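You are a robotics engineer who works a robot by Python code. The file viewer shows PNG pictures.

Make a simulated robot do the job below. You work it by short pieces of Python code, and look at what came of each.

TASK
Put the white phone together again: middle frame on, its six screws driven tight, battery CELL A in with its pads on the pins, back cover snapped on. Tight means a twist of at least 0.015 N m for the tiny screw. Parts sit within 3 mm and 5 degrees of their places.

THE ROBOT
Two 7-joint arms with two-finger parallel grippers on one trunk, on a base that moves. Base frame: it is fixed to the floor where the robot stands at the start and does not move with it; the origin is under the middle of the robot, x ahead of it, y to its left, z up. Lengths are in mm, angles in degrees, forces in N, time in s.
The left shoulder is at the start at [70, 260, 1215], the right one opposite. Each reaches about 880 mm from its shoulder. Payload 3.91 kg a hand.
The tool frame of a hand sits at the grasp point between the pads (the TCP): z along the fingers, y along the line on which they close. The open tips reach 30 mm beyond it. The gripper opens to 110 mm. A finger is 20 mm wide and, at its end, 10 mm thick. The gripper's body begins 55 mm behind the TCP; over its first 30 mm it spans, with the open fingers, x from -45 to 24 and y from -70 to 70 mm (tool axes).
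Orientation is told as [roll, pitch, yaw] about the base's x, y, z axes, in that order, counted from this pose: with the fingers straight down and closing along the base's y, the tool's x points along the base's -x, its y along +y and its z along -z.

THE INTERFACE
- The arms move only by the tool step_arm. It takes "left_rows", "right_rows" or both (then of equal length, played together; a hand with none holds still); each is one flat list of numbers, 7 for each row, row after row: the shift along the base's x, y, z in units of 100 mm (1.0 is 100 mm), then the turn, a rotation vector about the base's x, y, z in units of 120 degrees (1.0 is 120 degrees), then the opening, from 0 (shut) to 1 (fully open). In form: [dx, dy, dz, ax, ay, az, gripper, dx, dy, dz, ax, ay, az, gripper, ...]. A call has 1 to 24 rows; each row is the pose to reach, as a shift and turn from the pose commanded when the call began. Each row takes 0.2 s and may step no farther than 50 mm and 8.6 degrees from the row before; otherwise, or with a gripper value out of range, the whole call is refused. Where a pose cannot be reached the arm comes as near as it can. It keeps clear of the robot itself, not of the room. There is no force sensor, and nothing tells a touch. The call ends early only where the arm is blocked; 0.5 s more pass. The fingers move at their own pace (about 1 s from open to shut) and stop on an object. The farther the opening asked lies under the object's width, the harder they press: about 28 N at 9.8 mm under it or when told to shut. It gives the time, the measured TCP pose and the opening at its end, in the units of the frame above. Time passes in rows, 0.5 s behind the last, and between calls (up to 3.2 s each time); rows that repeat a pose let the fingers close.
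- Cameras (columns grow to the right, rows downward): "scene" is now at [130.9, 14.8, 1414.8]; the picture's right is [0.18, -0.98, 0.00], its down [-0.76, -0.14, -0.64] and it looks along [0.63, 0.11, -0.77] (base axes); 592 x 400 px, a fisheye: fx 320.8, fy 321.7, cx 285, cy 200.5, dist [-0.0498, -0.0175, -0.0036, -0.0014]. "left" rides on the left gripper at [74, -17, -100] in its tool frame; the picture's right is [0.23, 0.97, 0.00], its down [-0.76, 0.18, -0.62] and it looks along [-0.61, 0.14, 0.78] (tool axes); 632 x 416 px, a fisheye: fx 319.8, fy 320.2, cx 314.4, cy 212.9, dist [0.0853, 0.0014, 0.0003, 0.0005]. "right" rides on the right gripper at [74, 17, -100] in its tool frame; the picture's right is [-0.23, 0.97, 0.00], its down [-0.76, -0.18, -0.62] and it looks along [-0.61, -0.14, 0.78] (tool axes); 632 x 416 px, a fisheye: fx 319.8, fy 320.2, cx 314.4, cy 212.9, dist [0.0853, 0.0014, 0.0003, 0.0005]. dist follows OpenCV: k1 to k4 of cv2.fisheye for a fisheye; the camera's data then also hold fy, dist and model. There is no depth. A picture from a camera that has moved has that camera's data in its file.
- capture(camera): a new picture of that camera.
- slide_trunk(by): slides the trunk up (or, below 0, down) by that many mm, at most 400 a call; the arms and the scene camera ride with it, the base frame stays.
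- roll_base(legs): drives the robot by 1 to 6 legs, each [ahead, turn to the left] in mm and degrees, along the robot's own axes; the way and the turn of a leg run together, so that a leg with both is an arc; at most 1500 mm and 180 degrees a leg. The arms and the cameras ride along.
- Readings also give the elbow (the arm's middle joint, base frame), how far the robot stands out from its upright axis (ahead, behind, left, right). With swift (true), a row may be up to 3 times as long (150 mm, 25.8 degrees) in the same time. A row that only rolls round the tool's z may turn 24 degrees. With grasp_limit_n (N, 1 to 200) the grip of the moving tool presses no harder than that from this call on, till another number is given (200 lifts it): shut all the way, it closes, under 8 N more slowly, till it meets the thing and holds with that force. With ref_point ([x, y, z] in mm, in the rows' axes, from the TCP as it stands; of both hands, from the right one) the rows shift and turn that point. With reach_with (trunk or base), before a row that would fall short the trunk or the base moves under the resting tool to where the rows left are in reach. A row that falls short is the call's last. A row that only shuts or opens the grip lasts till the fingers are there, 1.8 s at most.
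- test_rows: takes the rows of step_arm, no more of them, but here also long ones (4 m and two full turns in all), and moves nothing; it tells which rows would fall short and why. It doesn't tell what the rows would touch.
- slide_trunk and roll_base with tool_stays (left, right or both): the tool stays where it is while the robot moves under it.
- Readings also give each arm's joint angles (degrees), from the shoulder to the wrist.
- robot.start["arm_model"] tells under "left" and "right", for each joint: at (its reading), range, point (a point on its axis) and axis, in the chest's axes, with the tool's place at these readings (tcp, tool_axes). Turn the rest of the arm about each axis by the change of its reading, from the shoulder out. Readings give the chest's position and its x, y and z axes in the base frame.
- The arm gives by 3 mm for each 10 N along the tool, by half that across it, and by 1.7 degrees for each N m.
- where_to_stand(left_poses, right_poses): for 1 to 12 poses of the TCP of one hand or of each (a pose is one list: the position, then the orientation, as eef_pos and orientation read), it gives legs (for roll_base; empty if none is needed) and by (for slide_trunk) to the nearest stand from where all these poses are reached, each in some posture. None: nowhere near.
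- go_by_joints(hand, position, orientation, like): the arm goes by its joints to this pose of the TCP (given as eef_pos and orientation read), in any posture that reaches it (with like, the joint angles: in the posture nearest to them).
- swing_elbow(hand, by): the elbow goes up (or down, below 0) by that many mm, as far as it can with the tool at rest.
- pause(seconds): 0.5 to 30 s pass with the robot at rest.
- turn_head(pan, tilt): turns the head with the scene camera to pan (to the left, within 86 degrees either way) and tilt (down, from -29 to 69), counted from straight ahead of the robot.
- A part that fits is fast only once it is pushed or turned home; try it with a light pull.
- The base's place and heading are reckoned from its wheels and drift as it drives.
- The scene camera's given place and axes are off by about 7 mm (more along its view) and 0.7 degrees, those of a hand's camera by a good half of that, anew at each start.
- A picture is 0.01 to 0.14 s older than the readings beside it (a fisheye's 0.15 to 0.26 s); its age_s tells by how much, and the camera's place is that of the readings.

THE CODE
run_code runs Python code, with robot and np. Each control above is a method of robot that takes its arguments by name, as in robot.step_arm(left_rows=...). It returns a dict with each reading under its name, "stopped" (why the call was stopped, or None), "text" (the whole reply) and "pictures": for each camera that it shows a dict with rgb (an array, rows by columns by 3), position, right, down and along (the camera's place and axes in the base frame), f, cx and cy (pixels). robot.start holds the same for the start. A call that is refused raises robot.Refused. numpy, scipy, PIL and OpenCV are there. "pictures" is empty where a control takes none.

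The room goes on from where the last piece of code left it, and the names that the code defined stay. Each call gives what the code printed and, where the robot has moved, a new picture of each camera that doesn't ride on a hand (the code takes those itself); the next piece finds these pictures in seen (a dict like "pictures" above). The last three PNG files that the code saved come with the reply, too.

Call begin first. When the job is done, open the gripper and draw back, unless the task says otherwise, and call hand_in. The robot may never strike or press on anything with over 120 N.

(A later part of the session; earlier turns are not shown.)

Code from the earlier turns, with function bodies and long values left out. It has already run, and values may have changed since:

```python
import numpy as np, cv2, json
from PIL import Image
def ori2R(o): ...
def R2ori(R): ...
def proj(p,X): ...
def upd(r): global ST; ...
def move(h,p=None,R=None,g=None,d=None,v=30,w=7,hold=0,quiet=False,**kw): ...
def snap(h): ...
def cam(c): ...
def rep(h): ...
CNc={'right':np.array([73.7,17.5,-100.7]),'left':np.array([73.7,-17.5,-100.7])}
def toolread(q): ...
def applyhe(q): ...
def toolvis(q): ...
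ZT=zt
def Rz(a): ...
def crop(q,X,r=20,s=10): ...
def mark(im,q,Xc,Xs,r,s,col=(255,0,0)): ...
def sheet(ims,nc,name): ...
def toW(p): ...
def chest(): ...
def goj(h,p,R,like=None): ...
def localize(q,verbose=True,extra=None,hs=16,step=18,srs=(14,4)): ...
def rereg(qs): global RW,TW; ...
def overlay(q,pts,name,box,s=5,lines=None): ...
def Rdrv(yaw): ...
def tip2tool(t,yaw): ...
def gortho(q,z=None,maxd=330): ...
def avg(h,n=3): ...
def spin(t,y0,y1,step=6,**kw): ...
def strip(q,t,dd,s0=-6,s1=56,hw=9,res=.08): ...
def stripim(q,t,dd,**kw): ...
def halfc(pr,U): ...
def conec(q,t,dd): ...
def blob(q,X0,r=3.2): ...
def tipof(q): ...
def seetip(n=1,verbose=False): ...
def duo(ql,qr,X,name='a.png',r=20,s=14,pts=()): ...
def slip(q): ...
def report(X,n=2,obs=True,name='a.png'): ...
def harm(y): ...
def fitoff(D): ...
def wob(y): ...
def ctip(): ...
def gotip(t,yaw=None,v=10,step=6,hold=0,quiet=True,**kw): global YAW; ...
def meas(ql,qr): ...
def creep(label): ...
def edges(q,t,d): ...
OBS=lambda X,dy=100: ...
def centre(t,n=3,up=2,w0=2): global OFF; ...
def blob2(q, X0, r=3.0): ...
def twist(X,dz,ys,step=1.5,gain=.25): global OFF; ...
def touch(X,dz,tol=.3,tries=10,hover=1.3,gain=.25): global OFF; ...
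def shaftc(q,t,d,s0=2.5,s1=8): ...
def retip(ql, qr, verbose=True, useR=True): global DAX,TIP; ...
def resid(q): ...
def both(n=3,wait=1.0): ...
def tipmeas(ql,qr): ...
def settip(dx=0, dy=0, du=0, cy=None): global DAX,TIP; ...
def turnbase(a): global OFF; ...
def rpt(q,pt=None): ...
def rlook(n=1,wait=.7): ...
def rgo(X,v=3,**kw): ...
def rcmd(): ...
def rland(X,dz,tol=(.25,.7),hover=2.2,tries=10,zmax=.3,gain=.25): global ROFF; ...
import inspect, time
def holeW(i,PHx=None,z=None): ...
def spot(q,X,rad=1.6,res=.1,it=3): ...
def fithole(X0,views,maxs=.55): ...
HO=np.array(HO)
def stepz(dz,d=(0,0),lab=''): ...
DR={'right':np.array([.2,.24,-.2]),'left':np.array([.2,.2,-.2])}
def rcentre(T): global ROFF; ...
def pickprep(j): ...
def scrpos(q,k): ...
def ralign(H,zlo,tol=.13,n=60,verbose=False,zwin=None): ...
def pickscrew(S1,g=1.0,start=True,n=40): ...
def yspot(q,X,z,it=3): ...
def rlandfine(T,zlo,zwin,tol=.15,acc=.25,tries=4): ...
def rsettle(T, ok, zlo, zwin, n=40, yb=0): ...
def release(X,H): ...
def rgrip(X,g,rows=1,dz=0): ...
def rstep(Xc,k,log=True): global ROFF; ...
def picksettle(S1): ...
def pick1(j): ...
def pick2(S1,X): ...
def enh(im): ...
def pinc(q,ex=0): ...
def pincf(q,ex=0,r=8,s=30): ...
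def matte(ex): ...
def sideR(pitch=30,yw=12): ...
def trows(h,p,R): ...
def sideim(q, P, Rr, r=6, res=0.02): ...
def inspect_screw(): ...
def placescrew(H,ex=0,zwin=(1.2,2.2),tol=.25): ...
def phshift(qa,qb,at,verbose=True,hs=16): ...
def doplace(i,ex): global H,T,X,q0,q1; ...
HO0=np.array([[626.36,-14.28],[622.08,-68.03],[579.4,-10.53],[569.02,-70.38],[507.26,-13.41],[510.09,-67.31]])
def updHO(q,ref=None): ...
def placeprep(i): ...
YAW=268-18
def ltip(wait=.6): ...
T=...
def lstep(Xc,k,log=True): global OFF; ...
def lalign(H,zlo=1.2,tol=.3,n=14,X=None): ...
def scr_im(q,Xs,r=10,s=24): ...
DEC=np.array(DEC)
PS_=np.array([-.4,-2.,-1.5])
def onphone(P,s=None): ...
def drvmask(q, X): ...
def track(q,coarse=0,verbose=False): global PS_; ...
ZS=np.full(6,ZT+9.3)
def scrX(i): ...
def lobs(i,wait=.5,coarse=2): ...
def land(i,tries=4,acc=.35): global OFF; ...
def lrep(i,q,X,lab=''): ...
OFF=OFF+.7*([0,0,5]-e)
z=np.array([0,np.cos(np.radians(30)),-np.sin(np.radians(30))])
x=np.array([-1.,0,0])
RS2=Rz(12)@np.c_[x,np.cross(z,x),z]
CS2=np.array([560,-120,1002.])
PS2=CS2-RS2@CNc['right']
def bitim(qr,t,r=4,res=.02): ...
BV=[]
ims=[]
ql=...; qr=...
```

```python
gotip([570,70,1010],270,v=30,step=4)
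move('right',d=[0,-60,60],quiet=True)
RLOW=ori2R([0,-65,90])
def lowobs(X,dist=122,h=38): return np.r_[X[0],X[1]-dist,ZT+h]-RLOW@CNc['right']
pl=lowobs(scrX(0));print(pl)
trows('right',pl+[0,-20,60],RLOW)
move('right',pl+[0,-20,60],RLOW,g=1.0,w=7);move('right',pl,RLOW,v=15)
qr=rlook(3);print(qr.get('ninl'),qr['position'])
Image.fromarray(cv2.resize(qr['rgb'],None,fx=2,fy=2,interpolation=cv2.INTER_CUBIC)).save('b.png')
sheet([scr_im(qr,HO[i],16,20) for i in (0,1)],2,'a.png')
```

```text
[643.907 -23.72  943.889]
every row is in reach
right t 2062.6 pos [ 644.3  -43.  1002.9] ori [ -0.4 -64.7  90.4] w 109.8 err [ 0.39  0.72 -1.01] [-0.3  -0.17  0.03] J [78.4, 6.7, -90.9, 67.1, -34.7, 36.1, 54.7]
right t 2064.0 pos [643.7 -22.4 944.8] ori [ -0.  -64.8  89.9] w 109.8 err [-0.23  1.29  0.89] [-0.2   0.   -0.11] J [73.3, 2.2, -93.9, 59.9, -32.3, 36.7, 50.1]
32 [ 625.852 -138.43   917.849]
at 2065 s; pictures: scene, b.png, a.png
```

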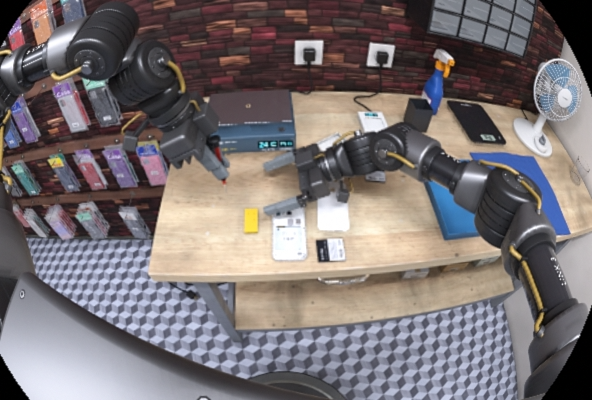

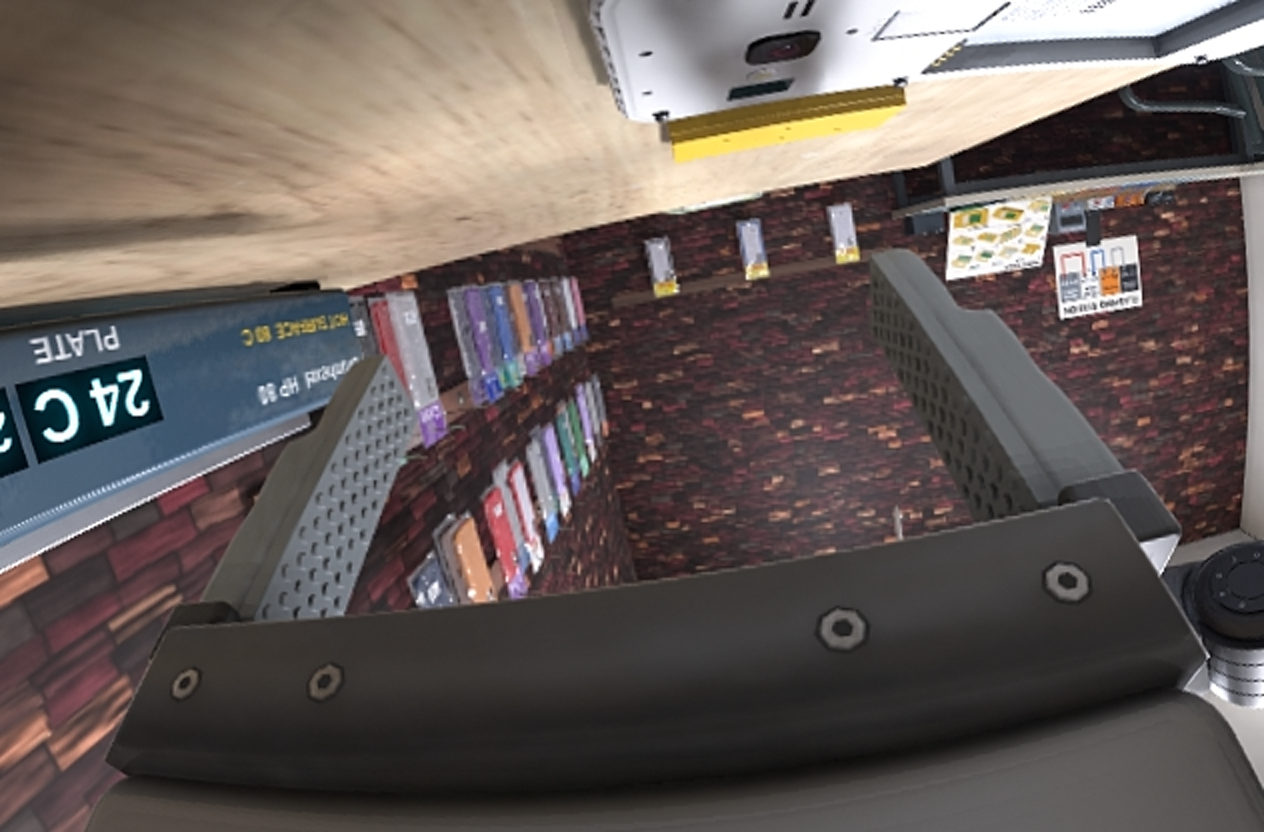

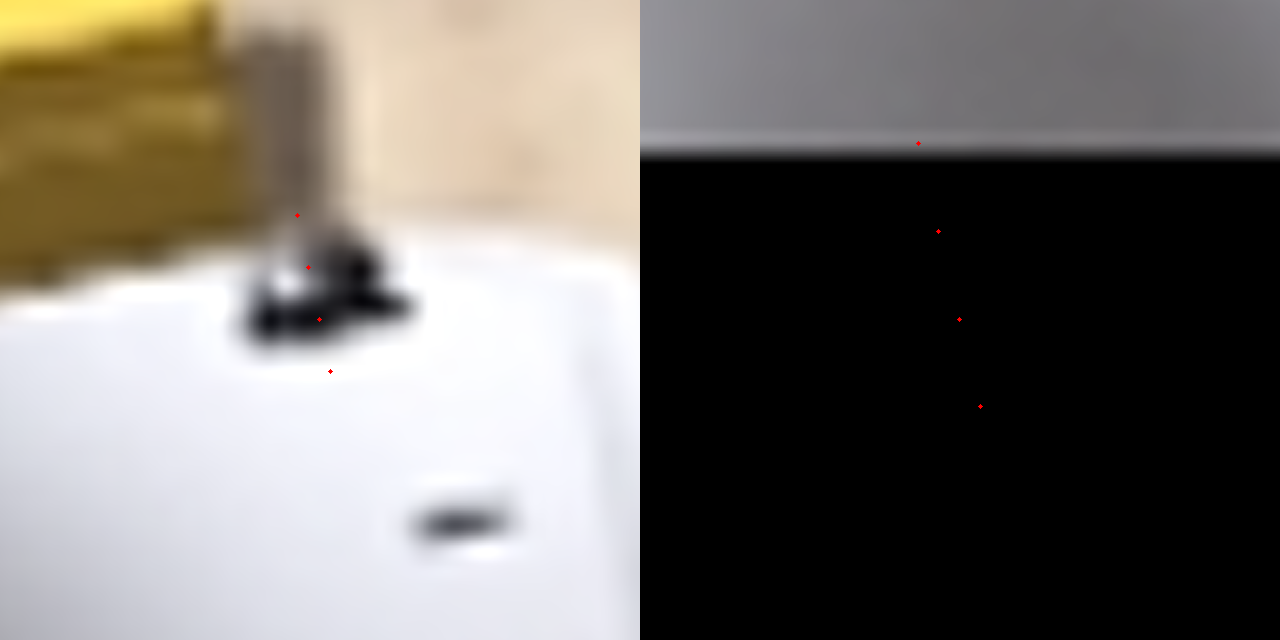

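```python
def shaftoff(qr,t,d,s0=1.5,s1=9):
    im,S_,U,n=strip(qr,t,d,s0=-3,s1=12,hw=4,res=.04);v=im.astype(float).min(2)[(S_>s0)&(S_<s1)].mean(0)
    bg=np.median(v[np.abs(U)>2.2]);a=v-bg;m=np.abs(U)<2.2
    # edges at half of the local level
    pk=np.where(m&(a>.35*a[m].max()))[0];l,r=pk[0],pk[-1]
    def cross(i,sg):
        lv=a[i+sg*12]/2;j=i+sg*12
        while a[j]>lv: j-=sg
        return U[j]+sg*.04*(lv-a[j])/(a[j+sg]-a[j])
    L_,R_=cross(l,1),cross(r,-1);return (L_+R_)/2,R_-L_
gotip([626,50,ZT+60],270,v=25);XC=np.r_[HO[0,:2],ZT+42];gotip(XC+OFF,v=15)
CAL=[];ims=[]
QRL=qr
for y in (270,292,315,247,225,202,185):
    gotip(XC+OFF,y,step=3);ql,qr=both(2,.6)
    for k in ('position','right','down','along'): qr[k]=QRL[k]
    t,d=tipof(ql);o=shaftoff(qr,t,d);CAL.append((y,o[0]));print(y,ql.get('ninl'),np.round(t-XC,2),np.round(o,2),np.round(edges(qr,t,d)[:2],2),np.round(edges(ql,t,d)[:2],2));ims.append(bitim(qr,t))
sheet(ims,7,'a.png')
c=np.array(CAL);ph=np.radians(c[:,0]-180);print(np.linalg.lstsq(np.c_[np.ones(len(c)),np.cos(ph),np.sin(ph)],c[:,1],rcond=None)[0])
```

```text
270 116 [ 1.52 -0.09  1.06] [-0.09  2.09] [-0.22 38.01] [-0.19 33.02]
292 142 [ 0.26 -0.23  0.44] [-0.33  1.94] [-0.34 38.11] [-0.19 33.03]
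315 259 [-0.29 -0.04  0.9 ] [-0.51  2.06] [-0.45 38.2 ] [-0.22 32.99]
247 79 [ 0.45 -0.11  1.01] [0.35 2.18] [ 0.15 37.53] [-0.11 33.02]
225 114 [0.28 0.66 1.28] [0.54 2.12] [ 0.3  37.54] [-0.09 32.99]
202 263 [ 1.23 -0.28  0.64] [0.47 2.01] [ 0.17 38.1 ] [-0.09 32.98]
185 319 [ 0.88 -0.58  0.39] [0.56 2.1 ] [ 0.31 37.93] [-0.1  32.97]
[-0.189  0.724  0.189]
at 2088 s; pictures: scene, a.png
```

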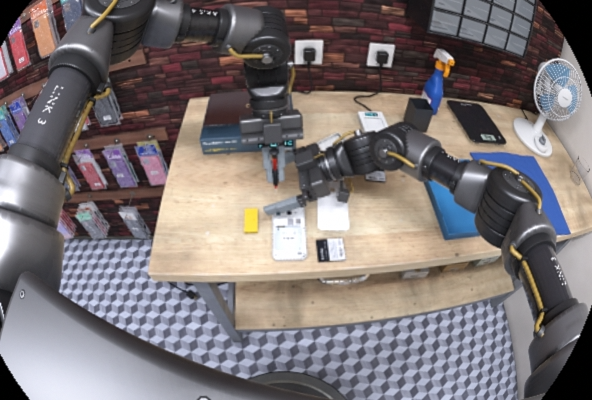

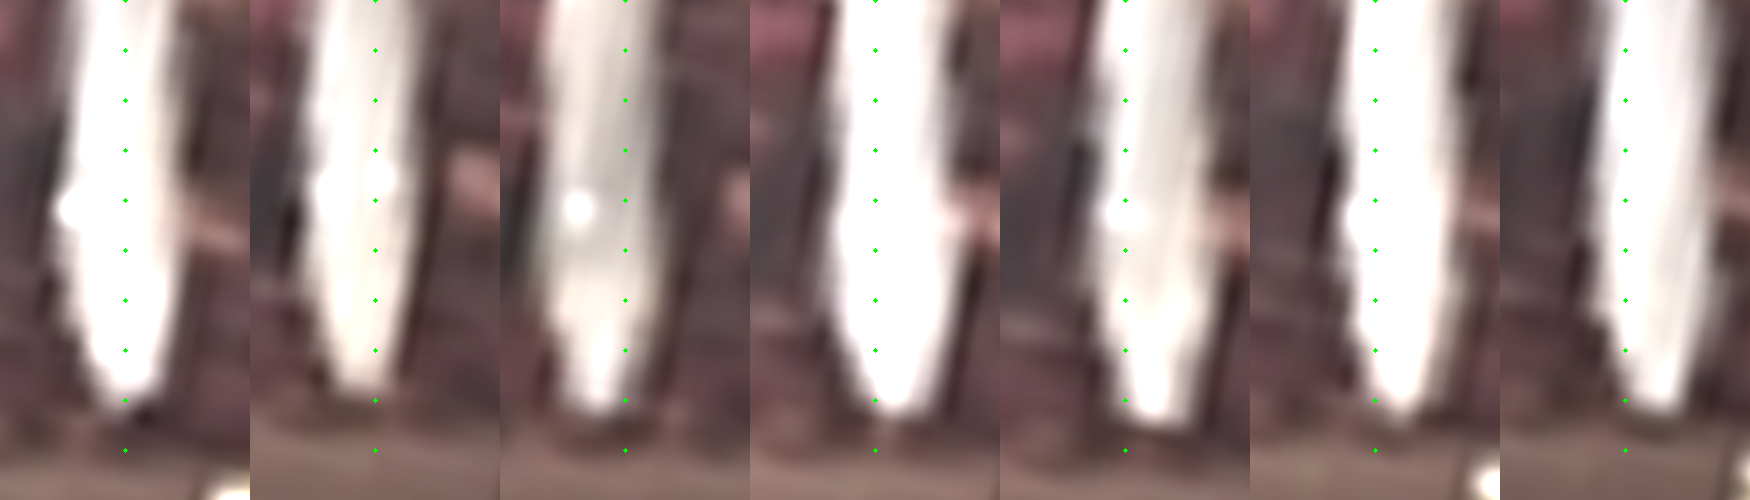

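```python
settip(.66,.05,.15)
def obsim(qr,Xs,t=None,res=.016):
    v=Xs-qr['position'];a=np.cross([0,0,-1.],v);a/=np.linalg.norm(a);c=np.r_[Xs[:2],ZT+8]
    A,B=np.meshgrid(np.arange(-3,3,res),np.arange(-6,1.5,res));uv=proj(qr,c+A.reshape(-1,1)*a+B.reshape(-1,1)*np.array([0,0,-1.])).astype(np.float32)
    im=cv2.remap(qr['rgb'],uv[:,0].reshape(A.shape),uv[:,1].reshape(A.shape),cv2.INTER_CUBIC)
    for k in range(-6,2): cv2.line(im,(0,int((k+6)/res)),(10,int((k+6)/res)),(255,0,0))
    if t is not None: cv2.circle(im,(int(((t-c)@a+3)/res),int((6-(t[2]-c[2]))/res)),3,(0,255,0),-1)
    return im
def rsnap(n=2):
    q=applyhe(snap('right'));q['rgb']=np.clip(np.mean([q['rgb']]+[cam('right')['rgb'] for i in range(n-1)],0)+.5,0,255).astype(np.uint8)
    for k in ('position','right','down','along'): q[k]=QRL[k]
    return q
gotip(XC+OFF,300,step=3);gotip(scrX(0)+[0,0,5]+OFF,v=15);q,X,e=lobs(0);OFF=OFF+.7*([0,0,5]-e);lrep(0,q,X)
ims=[obsim(rsnap(),scrX(0),X)]
q,X,e=land(0,acc=.3);ims.append(obsim(rsnap(),scrX(0),X))
gotip(scrX(0)+[0,0,-1.6]+OFF);q,X,e=lobs(0);lrep(0,q,X);ims.append(obsim(rsnap(),scrX(0),X))
sheet(ims,3,'a.png')
```

```text
tip-scr [ 1.26 -0.75  6.92] scr [625.78 -17.73] ang -1.76 own [-0.14 33.38] 3
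lalign 8 [ 0.04 -0.07  2.43]
land [-0.15 -0.06 -0.19]
 tip-scr [ 0.02 -0.14 -0.46] scr [625.87 -17.6 ] ang -1.75 own [-0.17 33.4 ] 2
at 2109 s; pictures: scene, a.png
```

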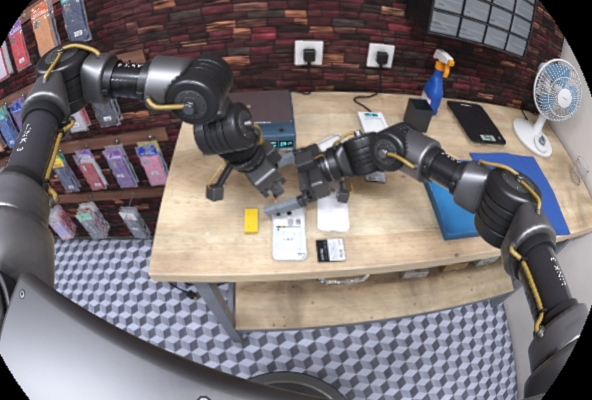

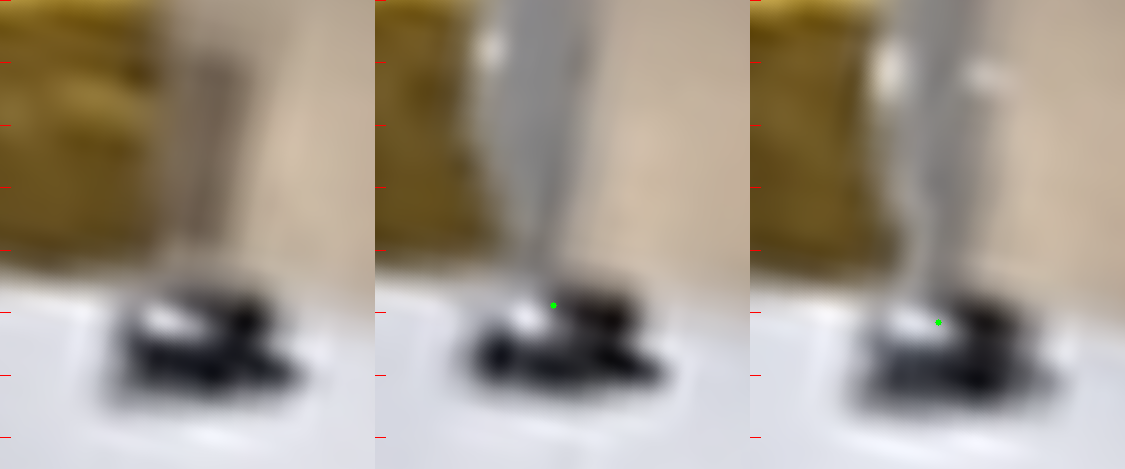

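```python
def rsnap(n=2):
    q=applyhe(snap('right'));q['rgb']=np.clip(np.mean([q['rgb']]+[cam('right')['rgb'] for i in range(n-1)],0)+.5,0,255).astype(np.uint8)
    localize(q,False);return q
ims=[]
for y in range(295,200,-8):
    gotip(scrX(0)+[.2,0,-2.8]+OFF,y,step=4);q,X,e=lobs(0);lrep(0,q,X,y);ims.append(obsim(rsnap(1),scrX(0),X,res=.02))
    if np.hypot(*e[:2])>1.1 or e[2]<-1.3: gotip(scrX(0)+[0,0,3]+OFF);break
sheet(ims,6,'a.png')
```

```text
track [-1.29 -1.39 -1.83] n 4 res 0.86
295 tip-scr [-0.17 -0.35 -0.77] scr [625.88 -17.51] ang -1.83 own [-0.19 33.44] 4
track [-0.84 -1.59 -1.86] n 6 res 1.91
287 tip-scr [-0.75 -0.11 -0.74] scr [626.34 -17.74] ang -1.86 own [-0.2  33.45] 6
track [-0.73 -1.66 -1.88] n 5 res 0.52
279 tip-scr [-0.58 -0.42 -0.76] scr [626.46 -17.83] ang -1.88 own [-0.03 33.4 ] 5
271 tip-scr [-0.5  -1.22 -0.61] scr [626.43 -17.71] ang -1.64 own [-0.21 33.36] 3
at 2115 s; pictures: scene, a.png
```

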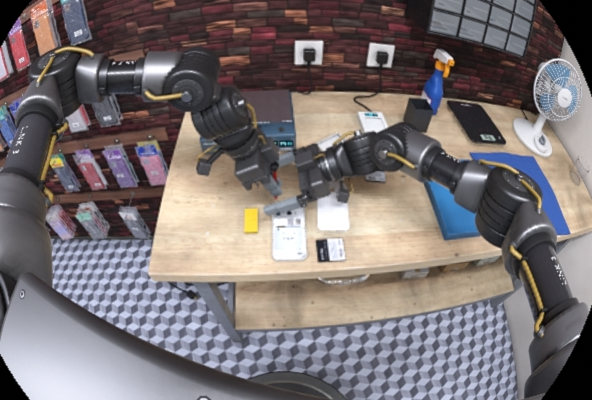

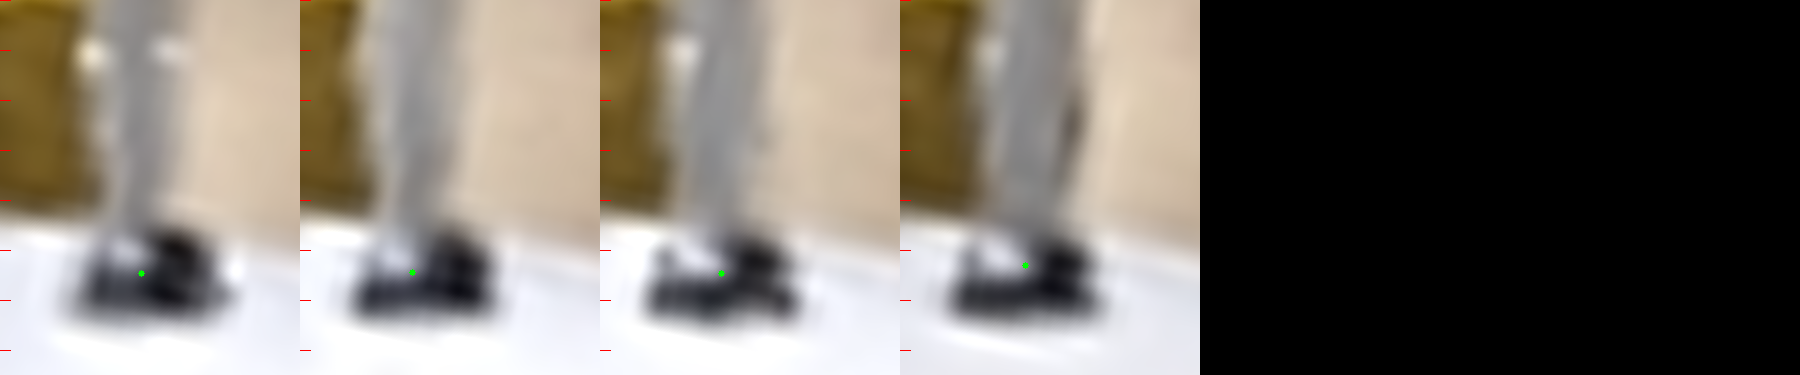

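```python
gotip(scrX(0)+[0,0,30]+OFF,v=15)
QB=rsnap(4);BASE0=obsim(QB,scrX(0),res=.012)
gotip([626,60,ZT+60],v=25)
move('right',d=[0,-40,50],quiet=True);move('right',[620,-250,ZT+75],RLOW)
def spot(q,X,rad=1.6,res=.1,it=3):
    X=np.array(X,float)
    g=np.arange(-3,3.001,res);A,B=np.meshgrid(g,g,indexing='ij');r=np.hypot(A,B);rgb=q['rgb'][...,2].astype(np.float32)
    for k in range(it):
        P=np.c_[X[0]+A.ravel(),X[1]+B.ravel(),np.full(A.size,X[2])]
        uv=proj(q,P).astype(np.float32)
        if uv[:,1].min()<1 or uv[:,1].max()>414 or uv[:,0].min()<1 or uv[:,0].max()>630: return None
        v=cv2.remap(rgb,uv[:,0].reshape(A.shape),uv[:,1].reshape(A.shape),cv2.INTER_CUBIC)
        bg=np.median(v[(r>1.2)&(r<2.4)])
        w=np.clip(bg-v-.25*(bg-v[r<rad].min()),0,None)*(r<rad)
        if w.sum()<=0: return None
        X[:2]+=[(w*A).sum()/w.sum(),(w*B).sum()/w.sum()]
    c=bg-v[r<rad].min();ring=v[(r>1.9)&(r<2.4)]
    return X,c,(bg-ring.min())/c
src=inspect.getsource(track).replace("r[1]>35","r[1]>30 and r[2]<.45");exec(src)
gotip(scrX(0)+[0,0,6]+OFF,310,v=25,step=3)
for i in range(2):
    q,X,e=lobs(0,coarse=3);lrep(0,q,X);print(q['tres']);OFF=OFF+.6*([0,0,6-2*i]-e);gotip(scrX(0)+[0,0,4]+OFF)
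sheet([BASE0,mark(crop(q,HO[0],60,5),q,HO[0],onphone(DEC),60,5)],2,'a.png') if False else None
Image.fromarray(BASE0).save('a.png')
```

```text
right t 2120.0 pos [ 620.1 -249.   954.5] ori [ -0.1 -64.8  90. ] w 109.8 err [ 0.09  1.01 -0.96] [-0.2  -0.04 -0.1 ] J [78.5, 24.2, -98.7, 63.2, -38.3, 54.6, 39.1]
 tip-scr [0.09 0.45 6.71] scr [625.93 -17.76] ang -1.80 own [-0.21 33.31] 4
0.1472883381001111
 tip-scr [-0.77  0.44  4.49] scr [626.07 -17.78] ang -1.95 own [-0.21 33.32] 4
0.12400712610656228
at 2125 s; pictures: scene, a.png
```

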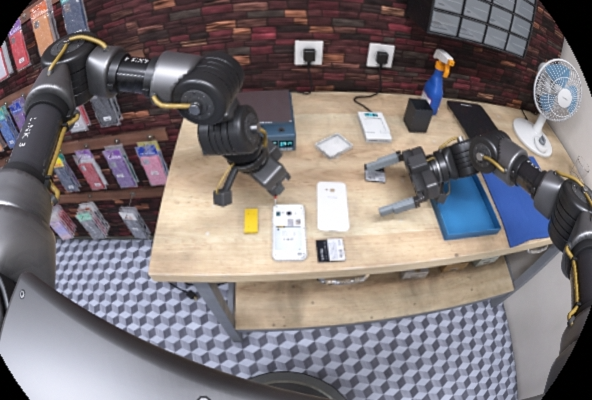

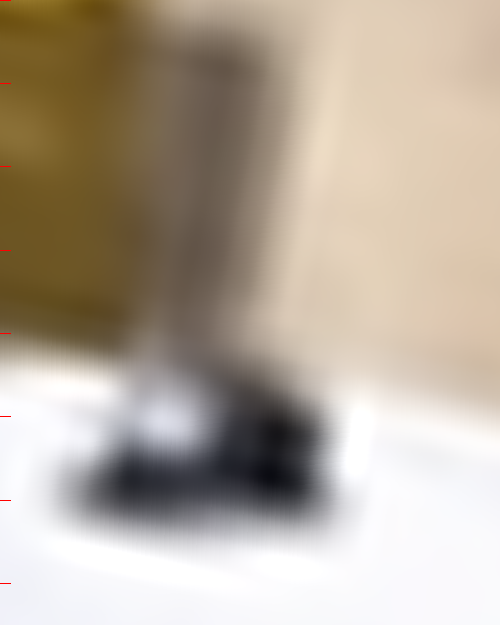

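```python
def stroke(i,y1=-20,dz=-2.8,step=3,chunk=30,zmin=-1.5):
    global OFF
    T=scrX(i);log=[]
    gotip(T+[0,0,dz]+OFF);q,X,e=lobs(i);lrep(i,q,X,'%d'%YAW);log.append((YAW,*e,PS_[2]))
    while YAW>y1+1:
        gotip(T+[0,0,dz]+OFF,max(y1,YAW-chunk),step=step);q,X,e=lobs(i);lrep(i,q,X,'%d'%YAW);log.append((YAW,*e,PS_[2]))
        OFF[:2]-=.2*(X-T)[:2]
        if np.hypot(*e[:2])>1.3 or e[2]<zmin: print('off the screw');break
    gotip(ctip()+[0,0,7],v=10);return np.array(log)
t0=time.time()
q,X,e=land(0,acc=.3)
L=stroke(0);print(time.time()-t0);rep('left')
```

```text
lalign 6 [-0.2  -0.07  1.62]
land [-0.45 -0.02 -0.36]
lalign 8 [0.12 0.16 2.68]
land [-0.04  0.15 -0.36]
310 tip-scr [-0.    0.08 -0.46] scr [626.1 -17.7] ang -1.91 own [-0.19 33.29] 4
280 tip-scr [-0.36 -0.89 -0.8 ] scr [626.65 -18.01] ang -1.97 own [-0.13 33.13] 5
250 tip-scr [-0.13 -0.03 -0.28] scr [626.19 -17.87] ang -2.02 own [-0.29 33.13] 2
220 tip-scr [ 0.49 -0.   -1.51] scr [626.12 -17.65] ang -1.91 own [-0.32 33.04] 2
off the screw
99.62681984901428
left t 2154.2 pos [631.8 -13.4 976.5] ori [   0.8  -23.6 -140.6] w 11.1 err [-0.04 -1.57 -0.2 ] [-0.19 -0.05 -0.41] J [101.6, 27.7, -116.7, 93.0, -53.4, 28.2, 37.1]
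at 2154 s; pictures: scene
```

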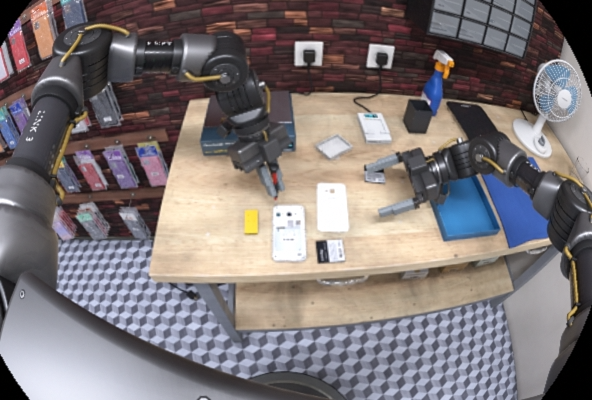

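```python
def lowview(i,dist=110,h=34,n=4,back=True):
    pl=lowobs(scrX(i),dist,h);move('right',pl+[0,0,10],RLOW,v=40,quiet=True);move('right',pl,RLOW,quiet=True);q=rlook(n)
    if back: move('right',[620,-250,ZT+75],RLOW,v=40,quiet=True)
    return q
gotip(ctip()+[0,0,25],v=25);gotip([626,50,ZT+60],250,v=25,step=3)
q=lowview(0,122,38,back=False)
sheet([BASE0,obsim(q,scrX(0),res=.012)],2,'a.png')
```

```text
at 2161 s; pictures: scene, a.png
```

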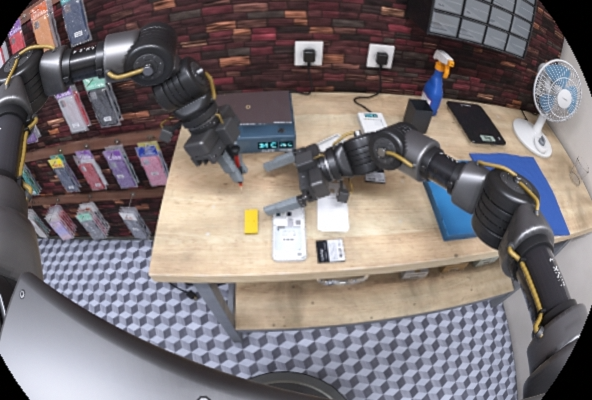

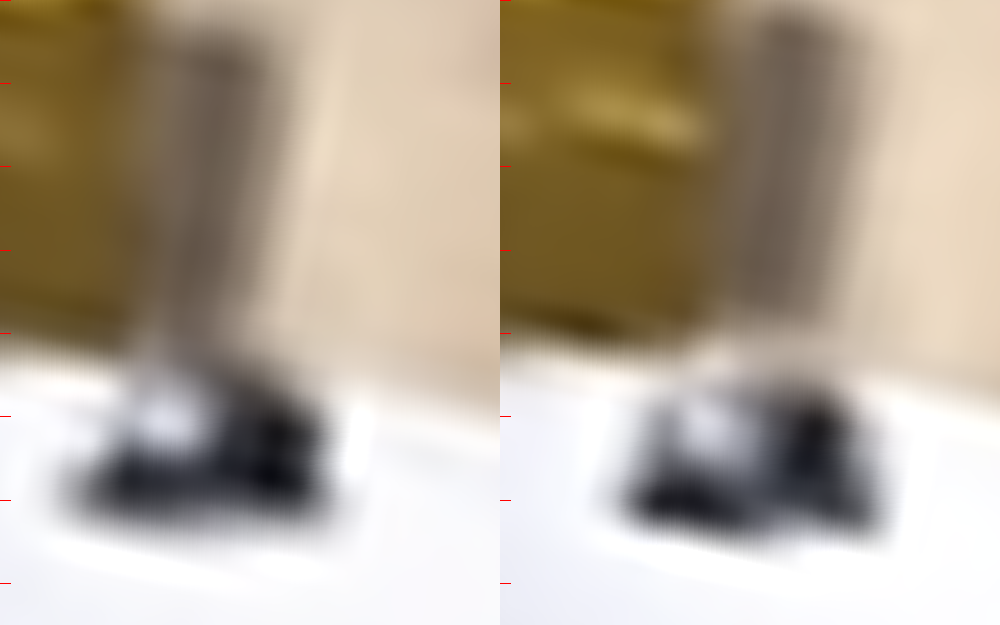

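```python
def calib(XC,ys=(300,250,200),apply=True):
    cal=[];es=[]
    for y in ys:
        gotip(XC+OFF,y,v=20,step=3.5);upd(robot.pause(seconds=.6));ql=applyhe(snap('left'));localize(ql,False);qr=rsnap(1)
        t,d=tipof(ql);o=shaftoff(qr,t,d);cal.append((y,o[0]));es.append(edges(ql,t,d)[:2]);print(y,ql.get('ninl'),np.round(o,2),np.round(es[-1],2),np.round(edges(qr,t,d)[:2],2))
    c=np.array(cal);ph=np.radians(c[:,0]-180);A=np.c_[np.ones(len(c)),np.cos(ph),np.sin(ph)]
    x=np.linalg.lstsq(np.vstack([A,[[1,0,0],[0,0,.5]]]),np.r_[c[:,1],-.1,0],rcond=None)[0];print('b,dx,dy',x.round(2))
    if apply:
        settip(x[1],x[2],0);t,d=tipof(ql);print('own now',np.round(edges(ql,t,d)[:2],2))
    return x
calib(np.r_[HO[0,:2],ZT+42],(200,250,310))
gotip(scrX(0)+[0,0,5]+OFF,v=15);q,X,e=lobs(0);OFF=OFF+.7*([0,0,5]-e);lrep(0,q,X)
ims=[obsim(rsnap(1),scrX(0),X,res=.02)]
q,X,e=land(0,acc=.3);ims.append(obsim(rsnap(1),scrX(0),X,res=.02));T=scrX(0)
for y in range(310,200,-12):
    gotip(T+[0,0,-2.3]+OFF,y,step=3);q,X,e=lobs(0);lrep(0,q,X,y);ims.append(obsim(rsnap(1),T,X,res=.02));OFF[:2]-=.2*(X-T)[:2]
    if e[2]<-1.35: break
gotip(ctip()+[0,0,7])
sheet(ims,6,'a.png')
```

```text
200 258 [1.38 1.96] [-0.25 33.04] [ 0.81 37.6 ]
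250 80 [0.82 2.09] [-0.24 33.06] [ 0.45 37.79]
310 234 [-0.84  2.03] [-0.35 32.97] [-0.6 38.9]
b,dx,dy [-0.07  1.5   0.28]
own now [-0.07 33.58]
 tip-scr [0.69 1.56 4.73] scr [626.04 -18.01] ang -2.16 own [-0.06 33.64] 2
lalign 9 [-0.11 -0.22  1.67]
land [-1.37 -1.69 -0.99]
lalign 4 [-0.02  0.03  1.48]
land [ 0.48 -0.74 -0.17]
lalign 9 [ 0.05 -0.19  2.16]
land [-0.55 -0.12  0.61]
lalign 13 [-0.53 -0.08  0.91]
land [-0.57  0.87 -0.08]
Traceback (most recent call last):
  File "code174", line 14, in <module>
    q,X,e=land(0,acc=.3);ims.append(obsim(rsnap(1),scrX(0),X,res=.02));T=scrX(0)
          ~~~~^^^^^^^^^^
  File "code163", line 12, in land
    raise RuntimeError('no landing')
RuntimeError: no landing
at 2224 s; pictures: scene
```

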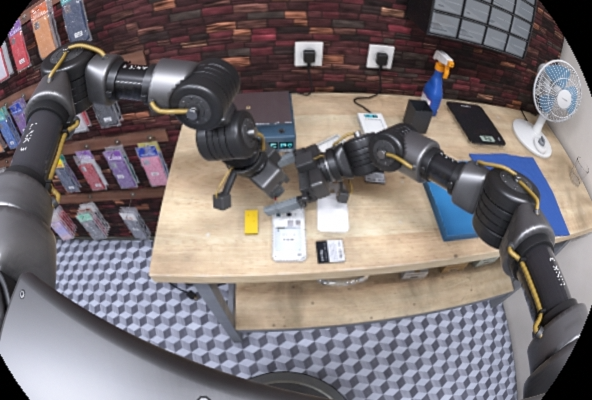

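```python
gotip(ctip()+[0,0,25],v=25);gotip([626,110,ZT+70],270,v=25,step=3)
z=np.array([0,np.cos(np.radians(22)),-np.sin(np.radians(22))]);x=np.array([1.,0,0]);RM=np.c_[x,np.cross(z,x),z]
def macropos(X,h=80): return np.r_[X[0]+18,X[1]-36,ZT+h]-RM@CNc['right']
pm=macropos(scrX(0));print(pm,R2ori(RM),'body low',(pm+RM@[0,-70,-55])[2]-ZT,(pm+RM@[0,70,-55])[2]-ZT)
move('right',[600,-120,ZT+150],RLOW,g=.02)
trows('right',[560,-60,ZT+150],RM)
move('right',[560,-60,ZT+150],RM,w=8)
move('right',pm+[0,0,20],RM);q=rlook(3);print(q.get('ninl'),q['position'])
Image.fromarray(cv2.resize(q['rgb'],None,fx=2,fy=2,interpolation=cv2.INTER_CUBIC)).save('b.png')
```

```text
[572.152  40.825 941.784] [-68.   0. 180.] body low 146.86036191815958 17.054622278809347
right t 2229.5 pos [ 601.6 -120.1 1030.3] ori [ -0.5 -65.1  90.3] w 1.6 err [ 1.64 -0.08 -0.16] [ 0.1  -0.21 -0.16] J [78.2, 20.6, -86.5, 82.9, -38.4, 34.0, 55.3]
every row is in reach
right t 2232.3 pos [ 561.6  -61.2 1030.7] ori [-68.   0. 180.] w 1.6 err [ 1.57 -1.17  0.24] [ 0.    0.   -0.01] J [83.6, 19.1, -102.7, 94.3, -14.8, 27.1, -20.7]
right t 2234.0 pos [572.4  40.9 962.2] ori [-68.1  -0.2 180. ] w 1.6 err [0.22 0.05 0.39] [ 0.1   0.2  -0.01] J [75.4, 4.1, -104.0, 80.8, -13.3, 23.1, -24.5]
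245 [645.658 -52.834 979.85 ]
at 2235 s; pictures: scene, b.png
```

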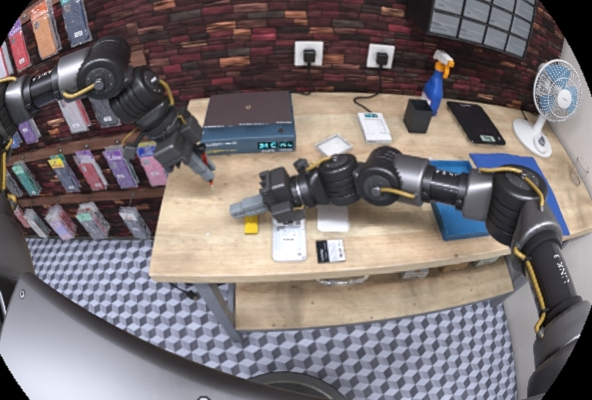

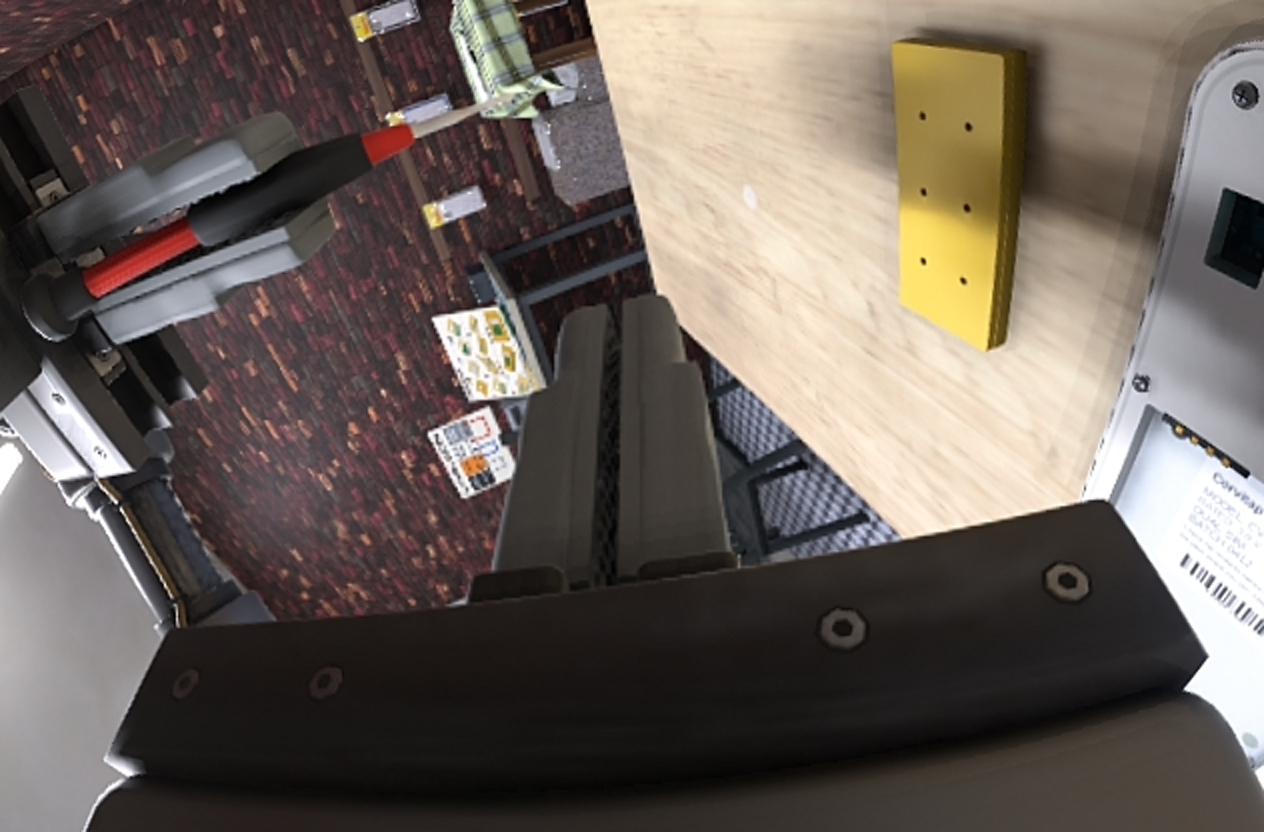

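```python
def headim(q,X,z=ZT+9.2,r=3,res=.015):
    g=np.arange(-r,r,res);A,B=np.meshgrid(g,g,indexing='ij');uv=proj(q,np.c_[X[0]-A.ravel(),X[1]-B.ravel(),np.full(A.size,z)]).astype(np.float32)
    im=cv2.remap(q['rgb'],uv[:,0].reshape(A.shape),uv[:,1].reshape(A.shape),cv2.INTER_CUBIC).astype(float);im=(np.clip(im/np.percentile(im,85),0,1)**.7*255).astype(np.uint8)
    n=len(g)//2
    for k in range(-r,r+1):
        j=int(n+k/res);cv2.line(im,(j,0),(j,8),(255,0,0));cv2.line(im,(0,j),(8,j),(255,0,0))
    return im
def macro(i,n=4):
    move('right',macropos(scrX(i))+[0,-3,0],RM,v=30,quiet=True);q=rlook(n);return q
MAC=[macro(i) for i in (0,1,3,5,4,2)];MAC=dict(zip((0,1,3,5,4,2),MAC))
print([MAC[i].get('ninl') for i in range(6)],PS_)
for i in range(6): track(MAC[i],2,True)
sheet([headim(MAC[i],HO[i]) for i in range(6)],3,'a.png')
```

```text
[212, 109, 147, 96, 31, 32] [-0.856 -1.453 -1.978]
track: few marks
track [-1.05 -1.45 -2.04] n 2 res 0.05
track: few marks
track [-1.79 -6.05 -5.96] n 3 res 1.91
track: few marks
track [-0.9  -1.87 -2.34] n 2 res 0.1
at 2244 s; pictures: scene, a.png
```

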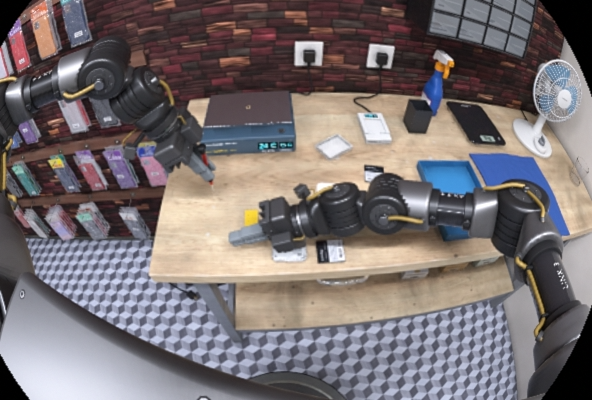

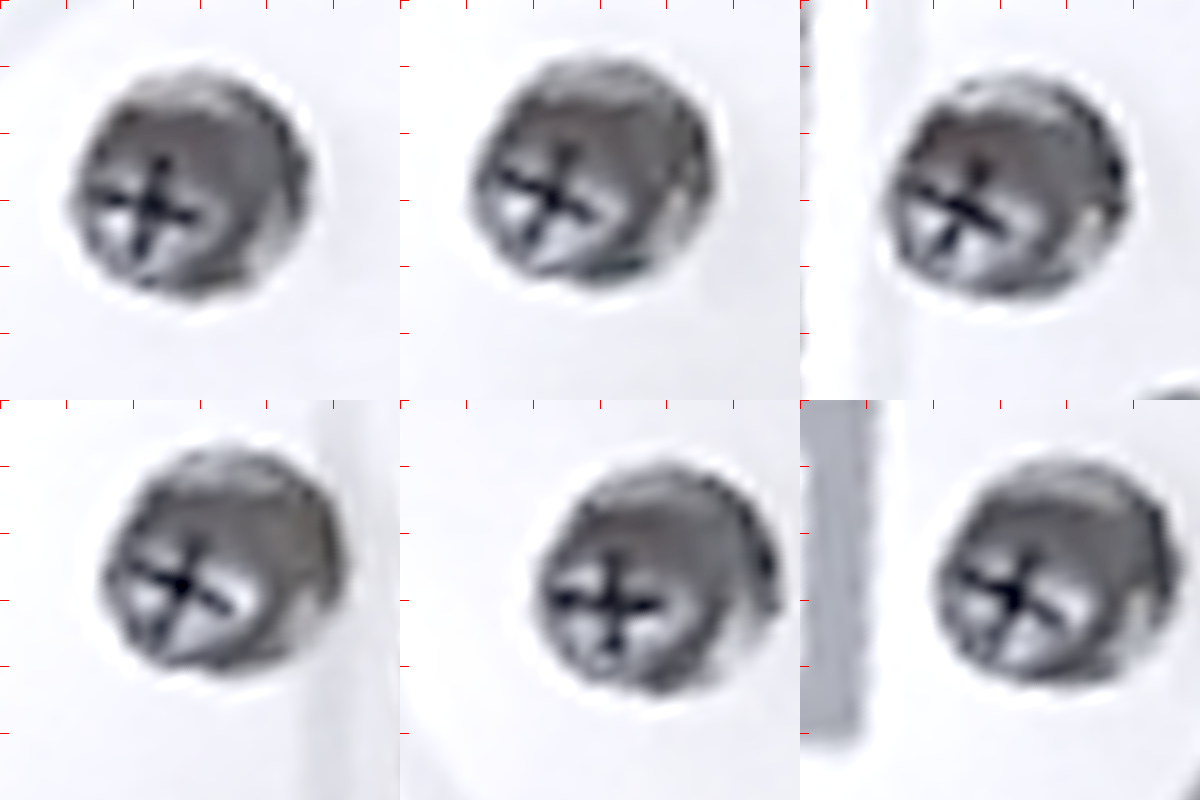

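```python
PS_=np.array([-.95,-1.5,-2.0]);HO[:,:2]=onphone(HO0)
gotip([650,110,ZT+50],190,v=25,step=3)
pm=np.r_[HO[0,0]+13,HO[0,1]-45,ZT+80]-RM@CNc['right'];move('right',pm,RM,v=25,quiet=True)
qm=rlook(3);print(proj(qm,scrX(0)))
gotip([640,30,ZT+22],v=20);gotip(scrX(0)+[0,0,8]+OFF,v=8);q,X,e=lobs(0);OFF=OFF+.7*([0,0,8]-e);lrep(0,q,X);print(q['ninl'])
qm2=rsnap(2)
Image.fromarray(cv2.resize(q['rgb'],None,fx=2,fy=2,interpolation=cv2.INTER_CUBIC)).save('b.png')
Image.fromarray(cv2.resize(qm2['rgb'],None,fx=2,fy=2,interpolation=cv2.INTER_CUBIC)).save('a.png')
```

```text
[[548.753  19.042]]
 tip-scr [-0.01 -0.75  7.67] scr [626.32 -17.54] ang -2.03 own [ 0.02 33.55] 2
334
at 2256 s; pictures: scene, b.png, a.png
```

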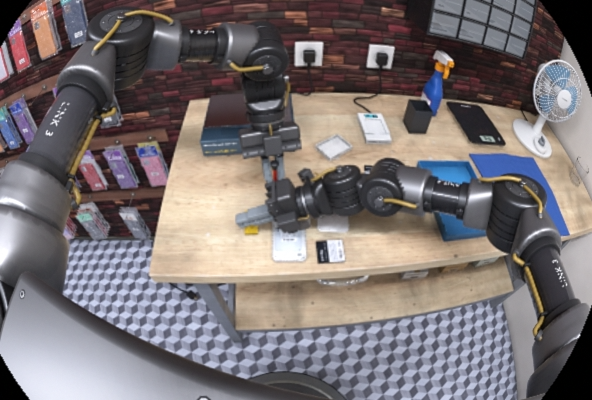

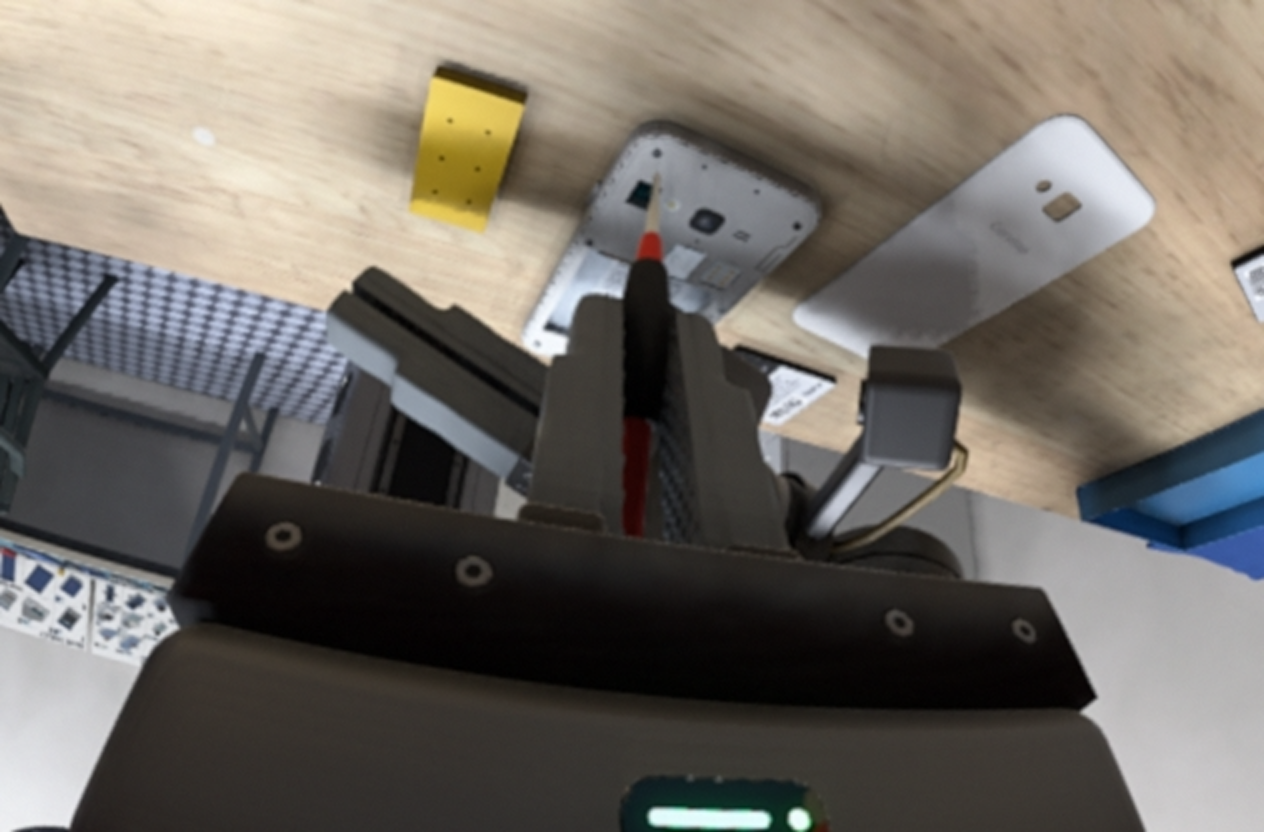

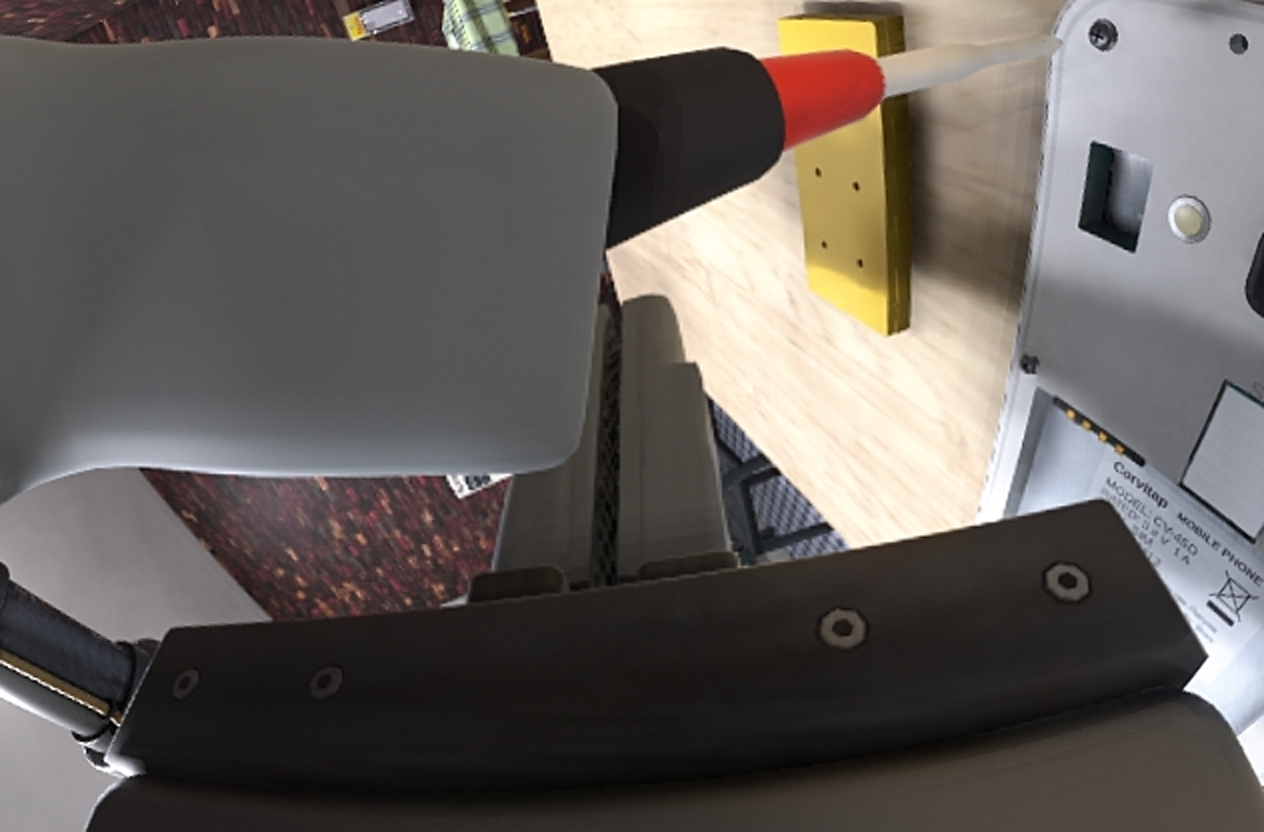

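```python
def mim(qr,X,t=None):
    im=headim(qr,X,z=ZT+9.3,r=3,res=.016)
    if t is not None:
        c=qr['position'];p=c+(t-c)*(ZT+9.3-c[2])/(t[2]-c[2]);cv2.circle(im,(int((3-(p[1]-X[1]))/.016),int((3-(p[0]-X[0]))/.016)),3,(0,255,0),-1)
    return im
XM=scrX(0).copy();ims=[mim(qm2,XM)]
X=lalign(scrX(0),zlo=.9,tol=.25,X=X,n=16);ims.append(mim(rsnap(2),XM,X))
kz=-np.floor(X[2]-ZS[0]+DR['left'][2]+.75);q,X=lstep(X,[0,0,kz],log=False);track(q,2);lrep(0,q,X);ims.append(mim(rsnap(2),XM,X))
sheet(ims,3,'a.png')
```

```text
lalign 13 [ 0.21 -0.12  2.47]
 tip-scr [ 0.93 -0.04 -0.22] scr [626.39 -17.58] ang -2.16 own [ 0.06 33.58] 2
at 2272 s; pictures: scene, a.png
```

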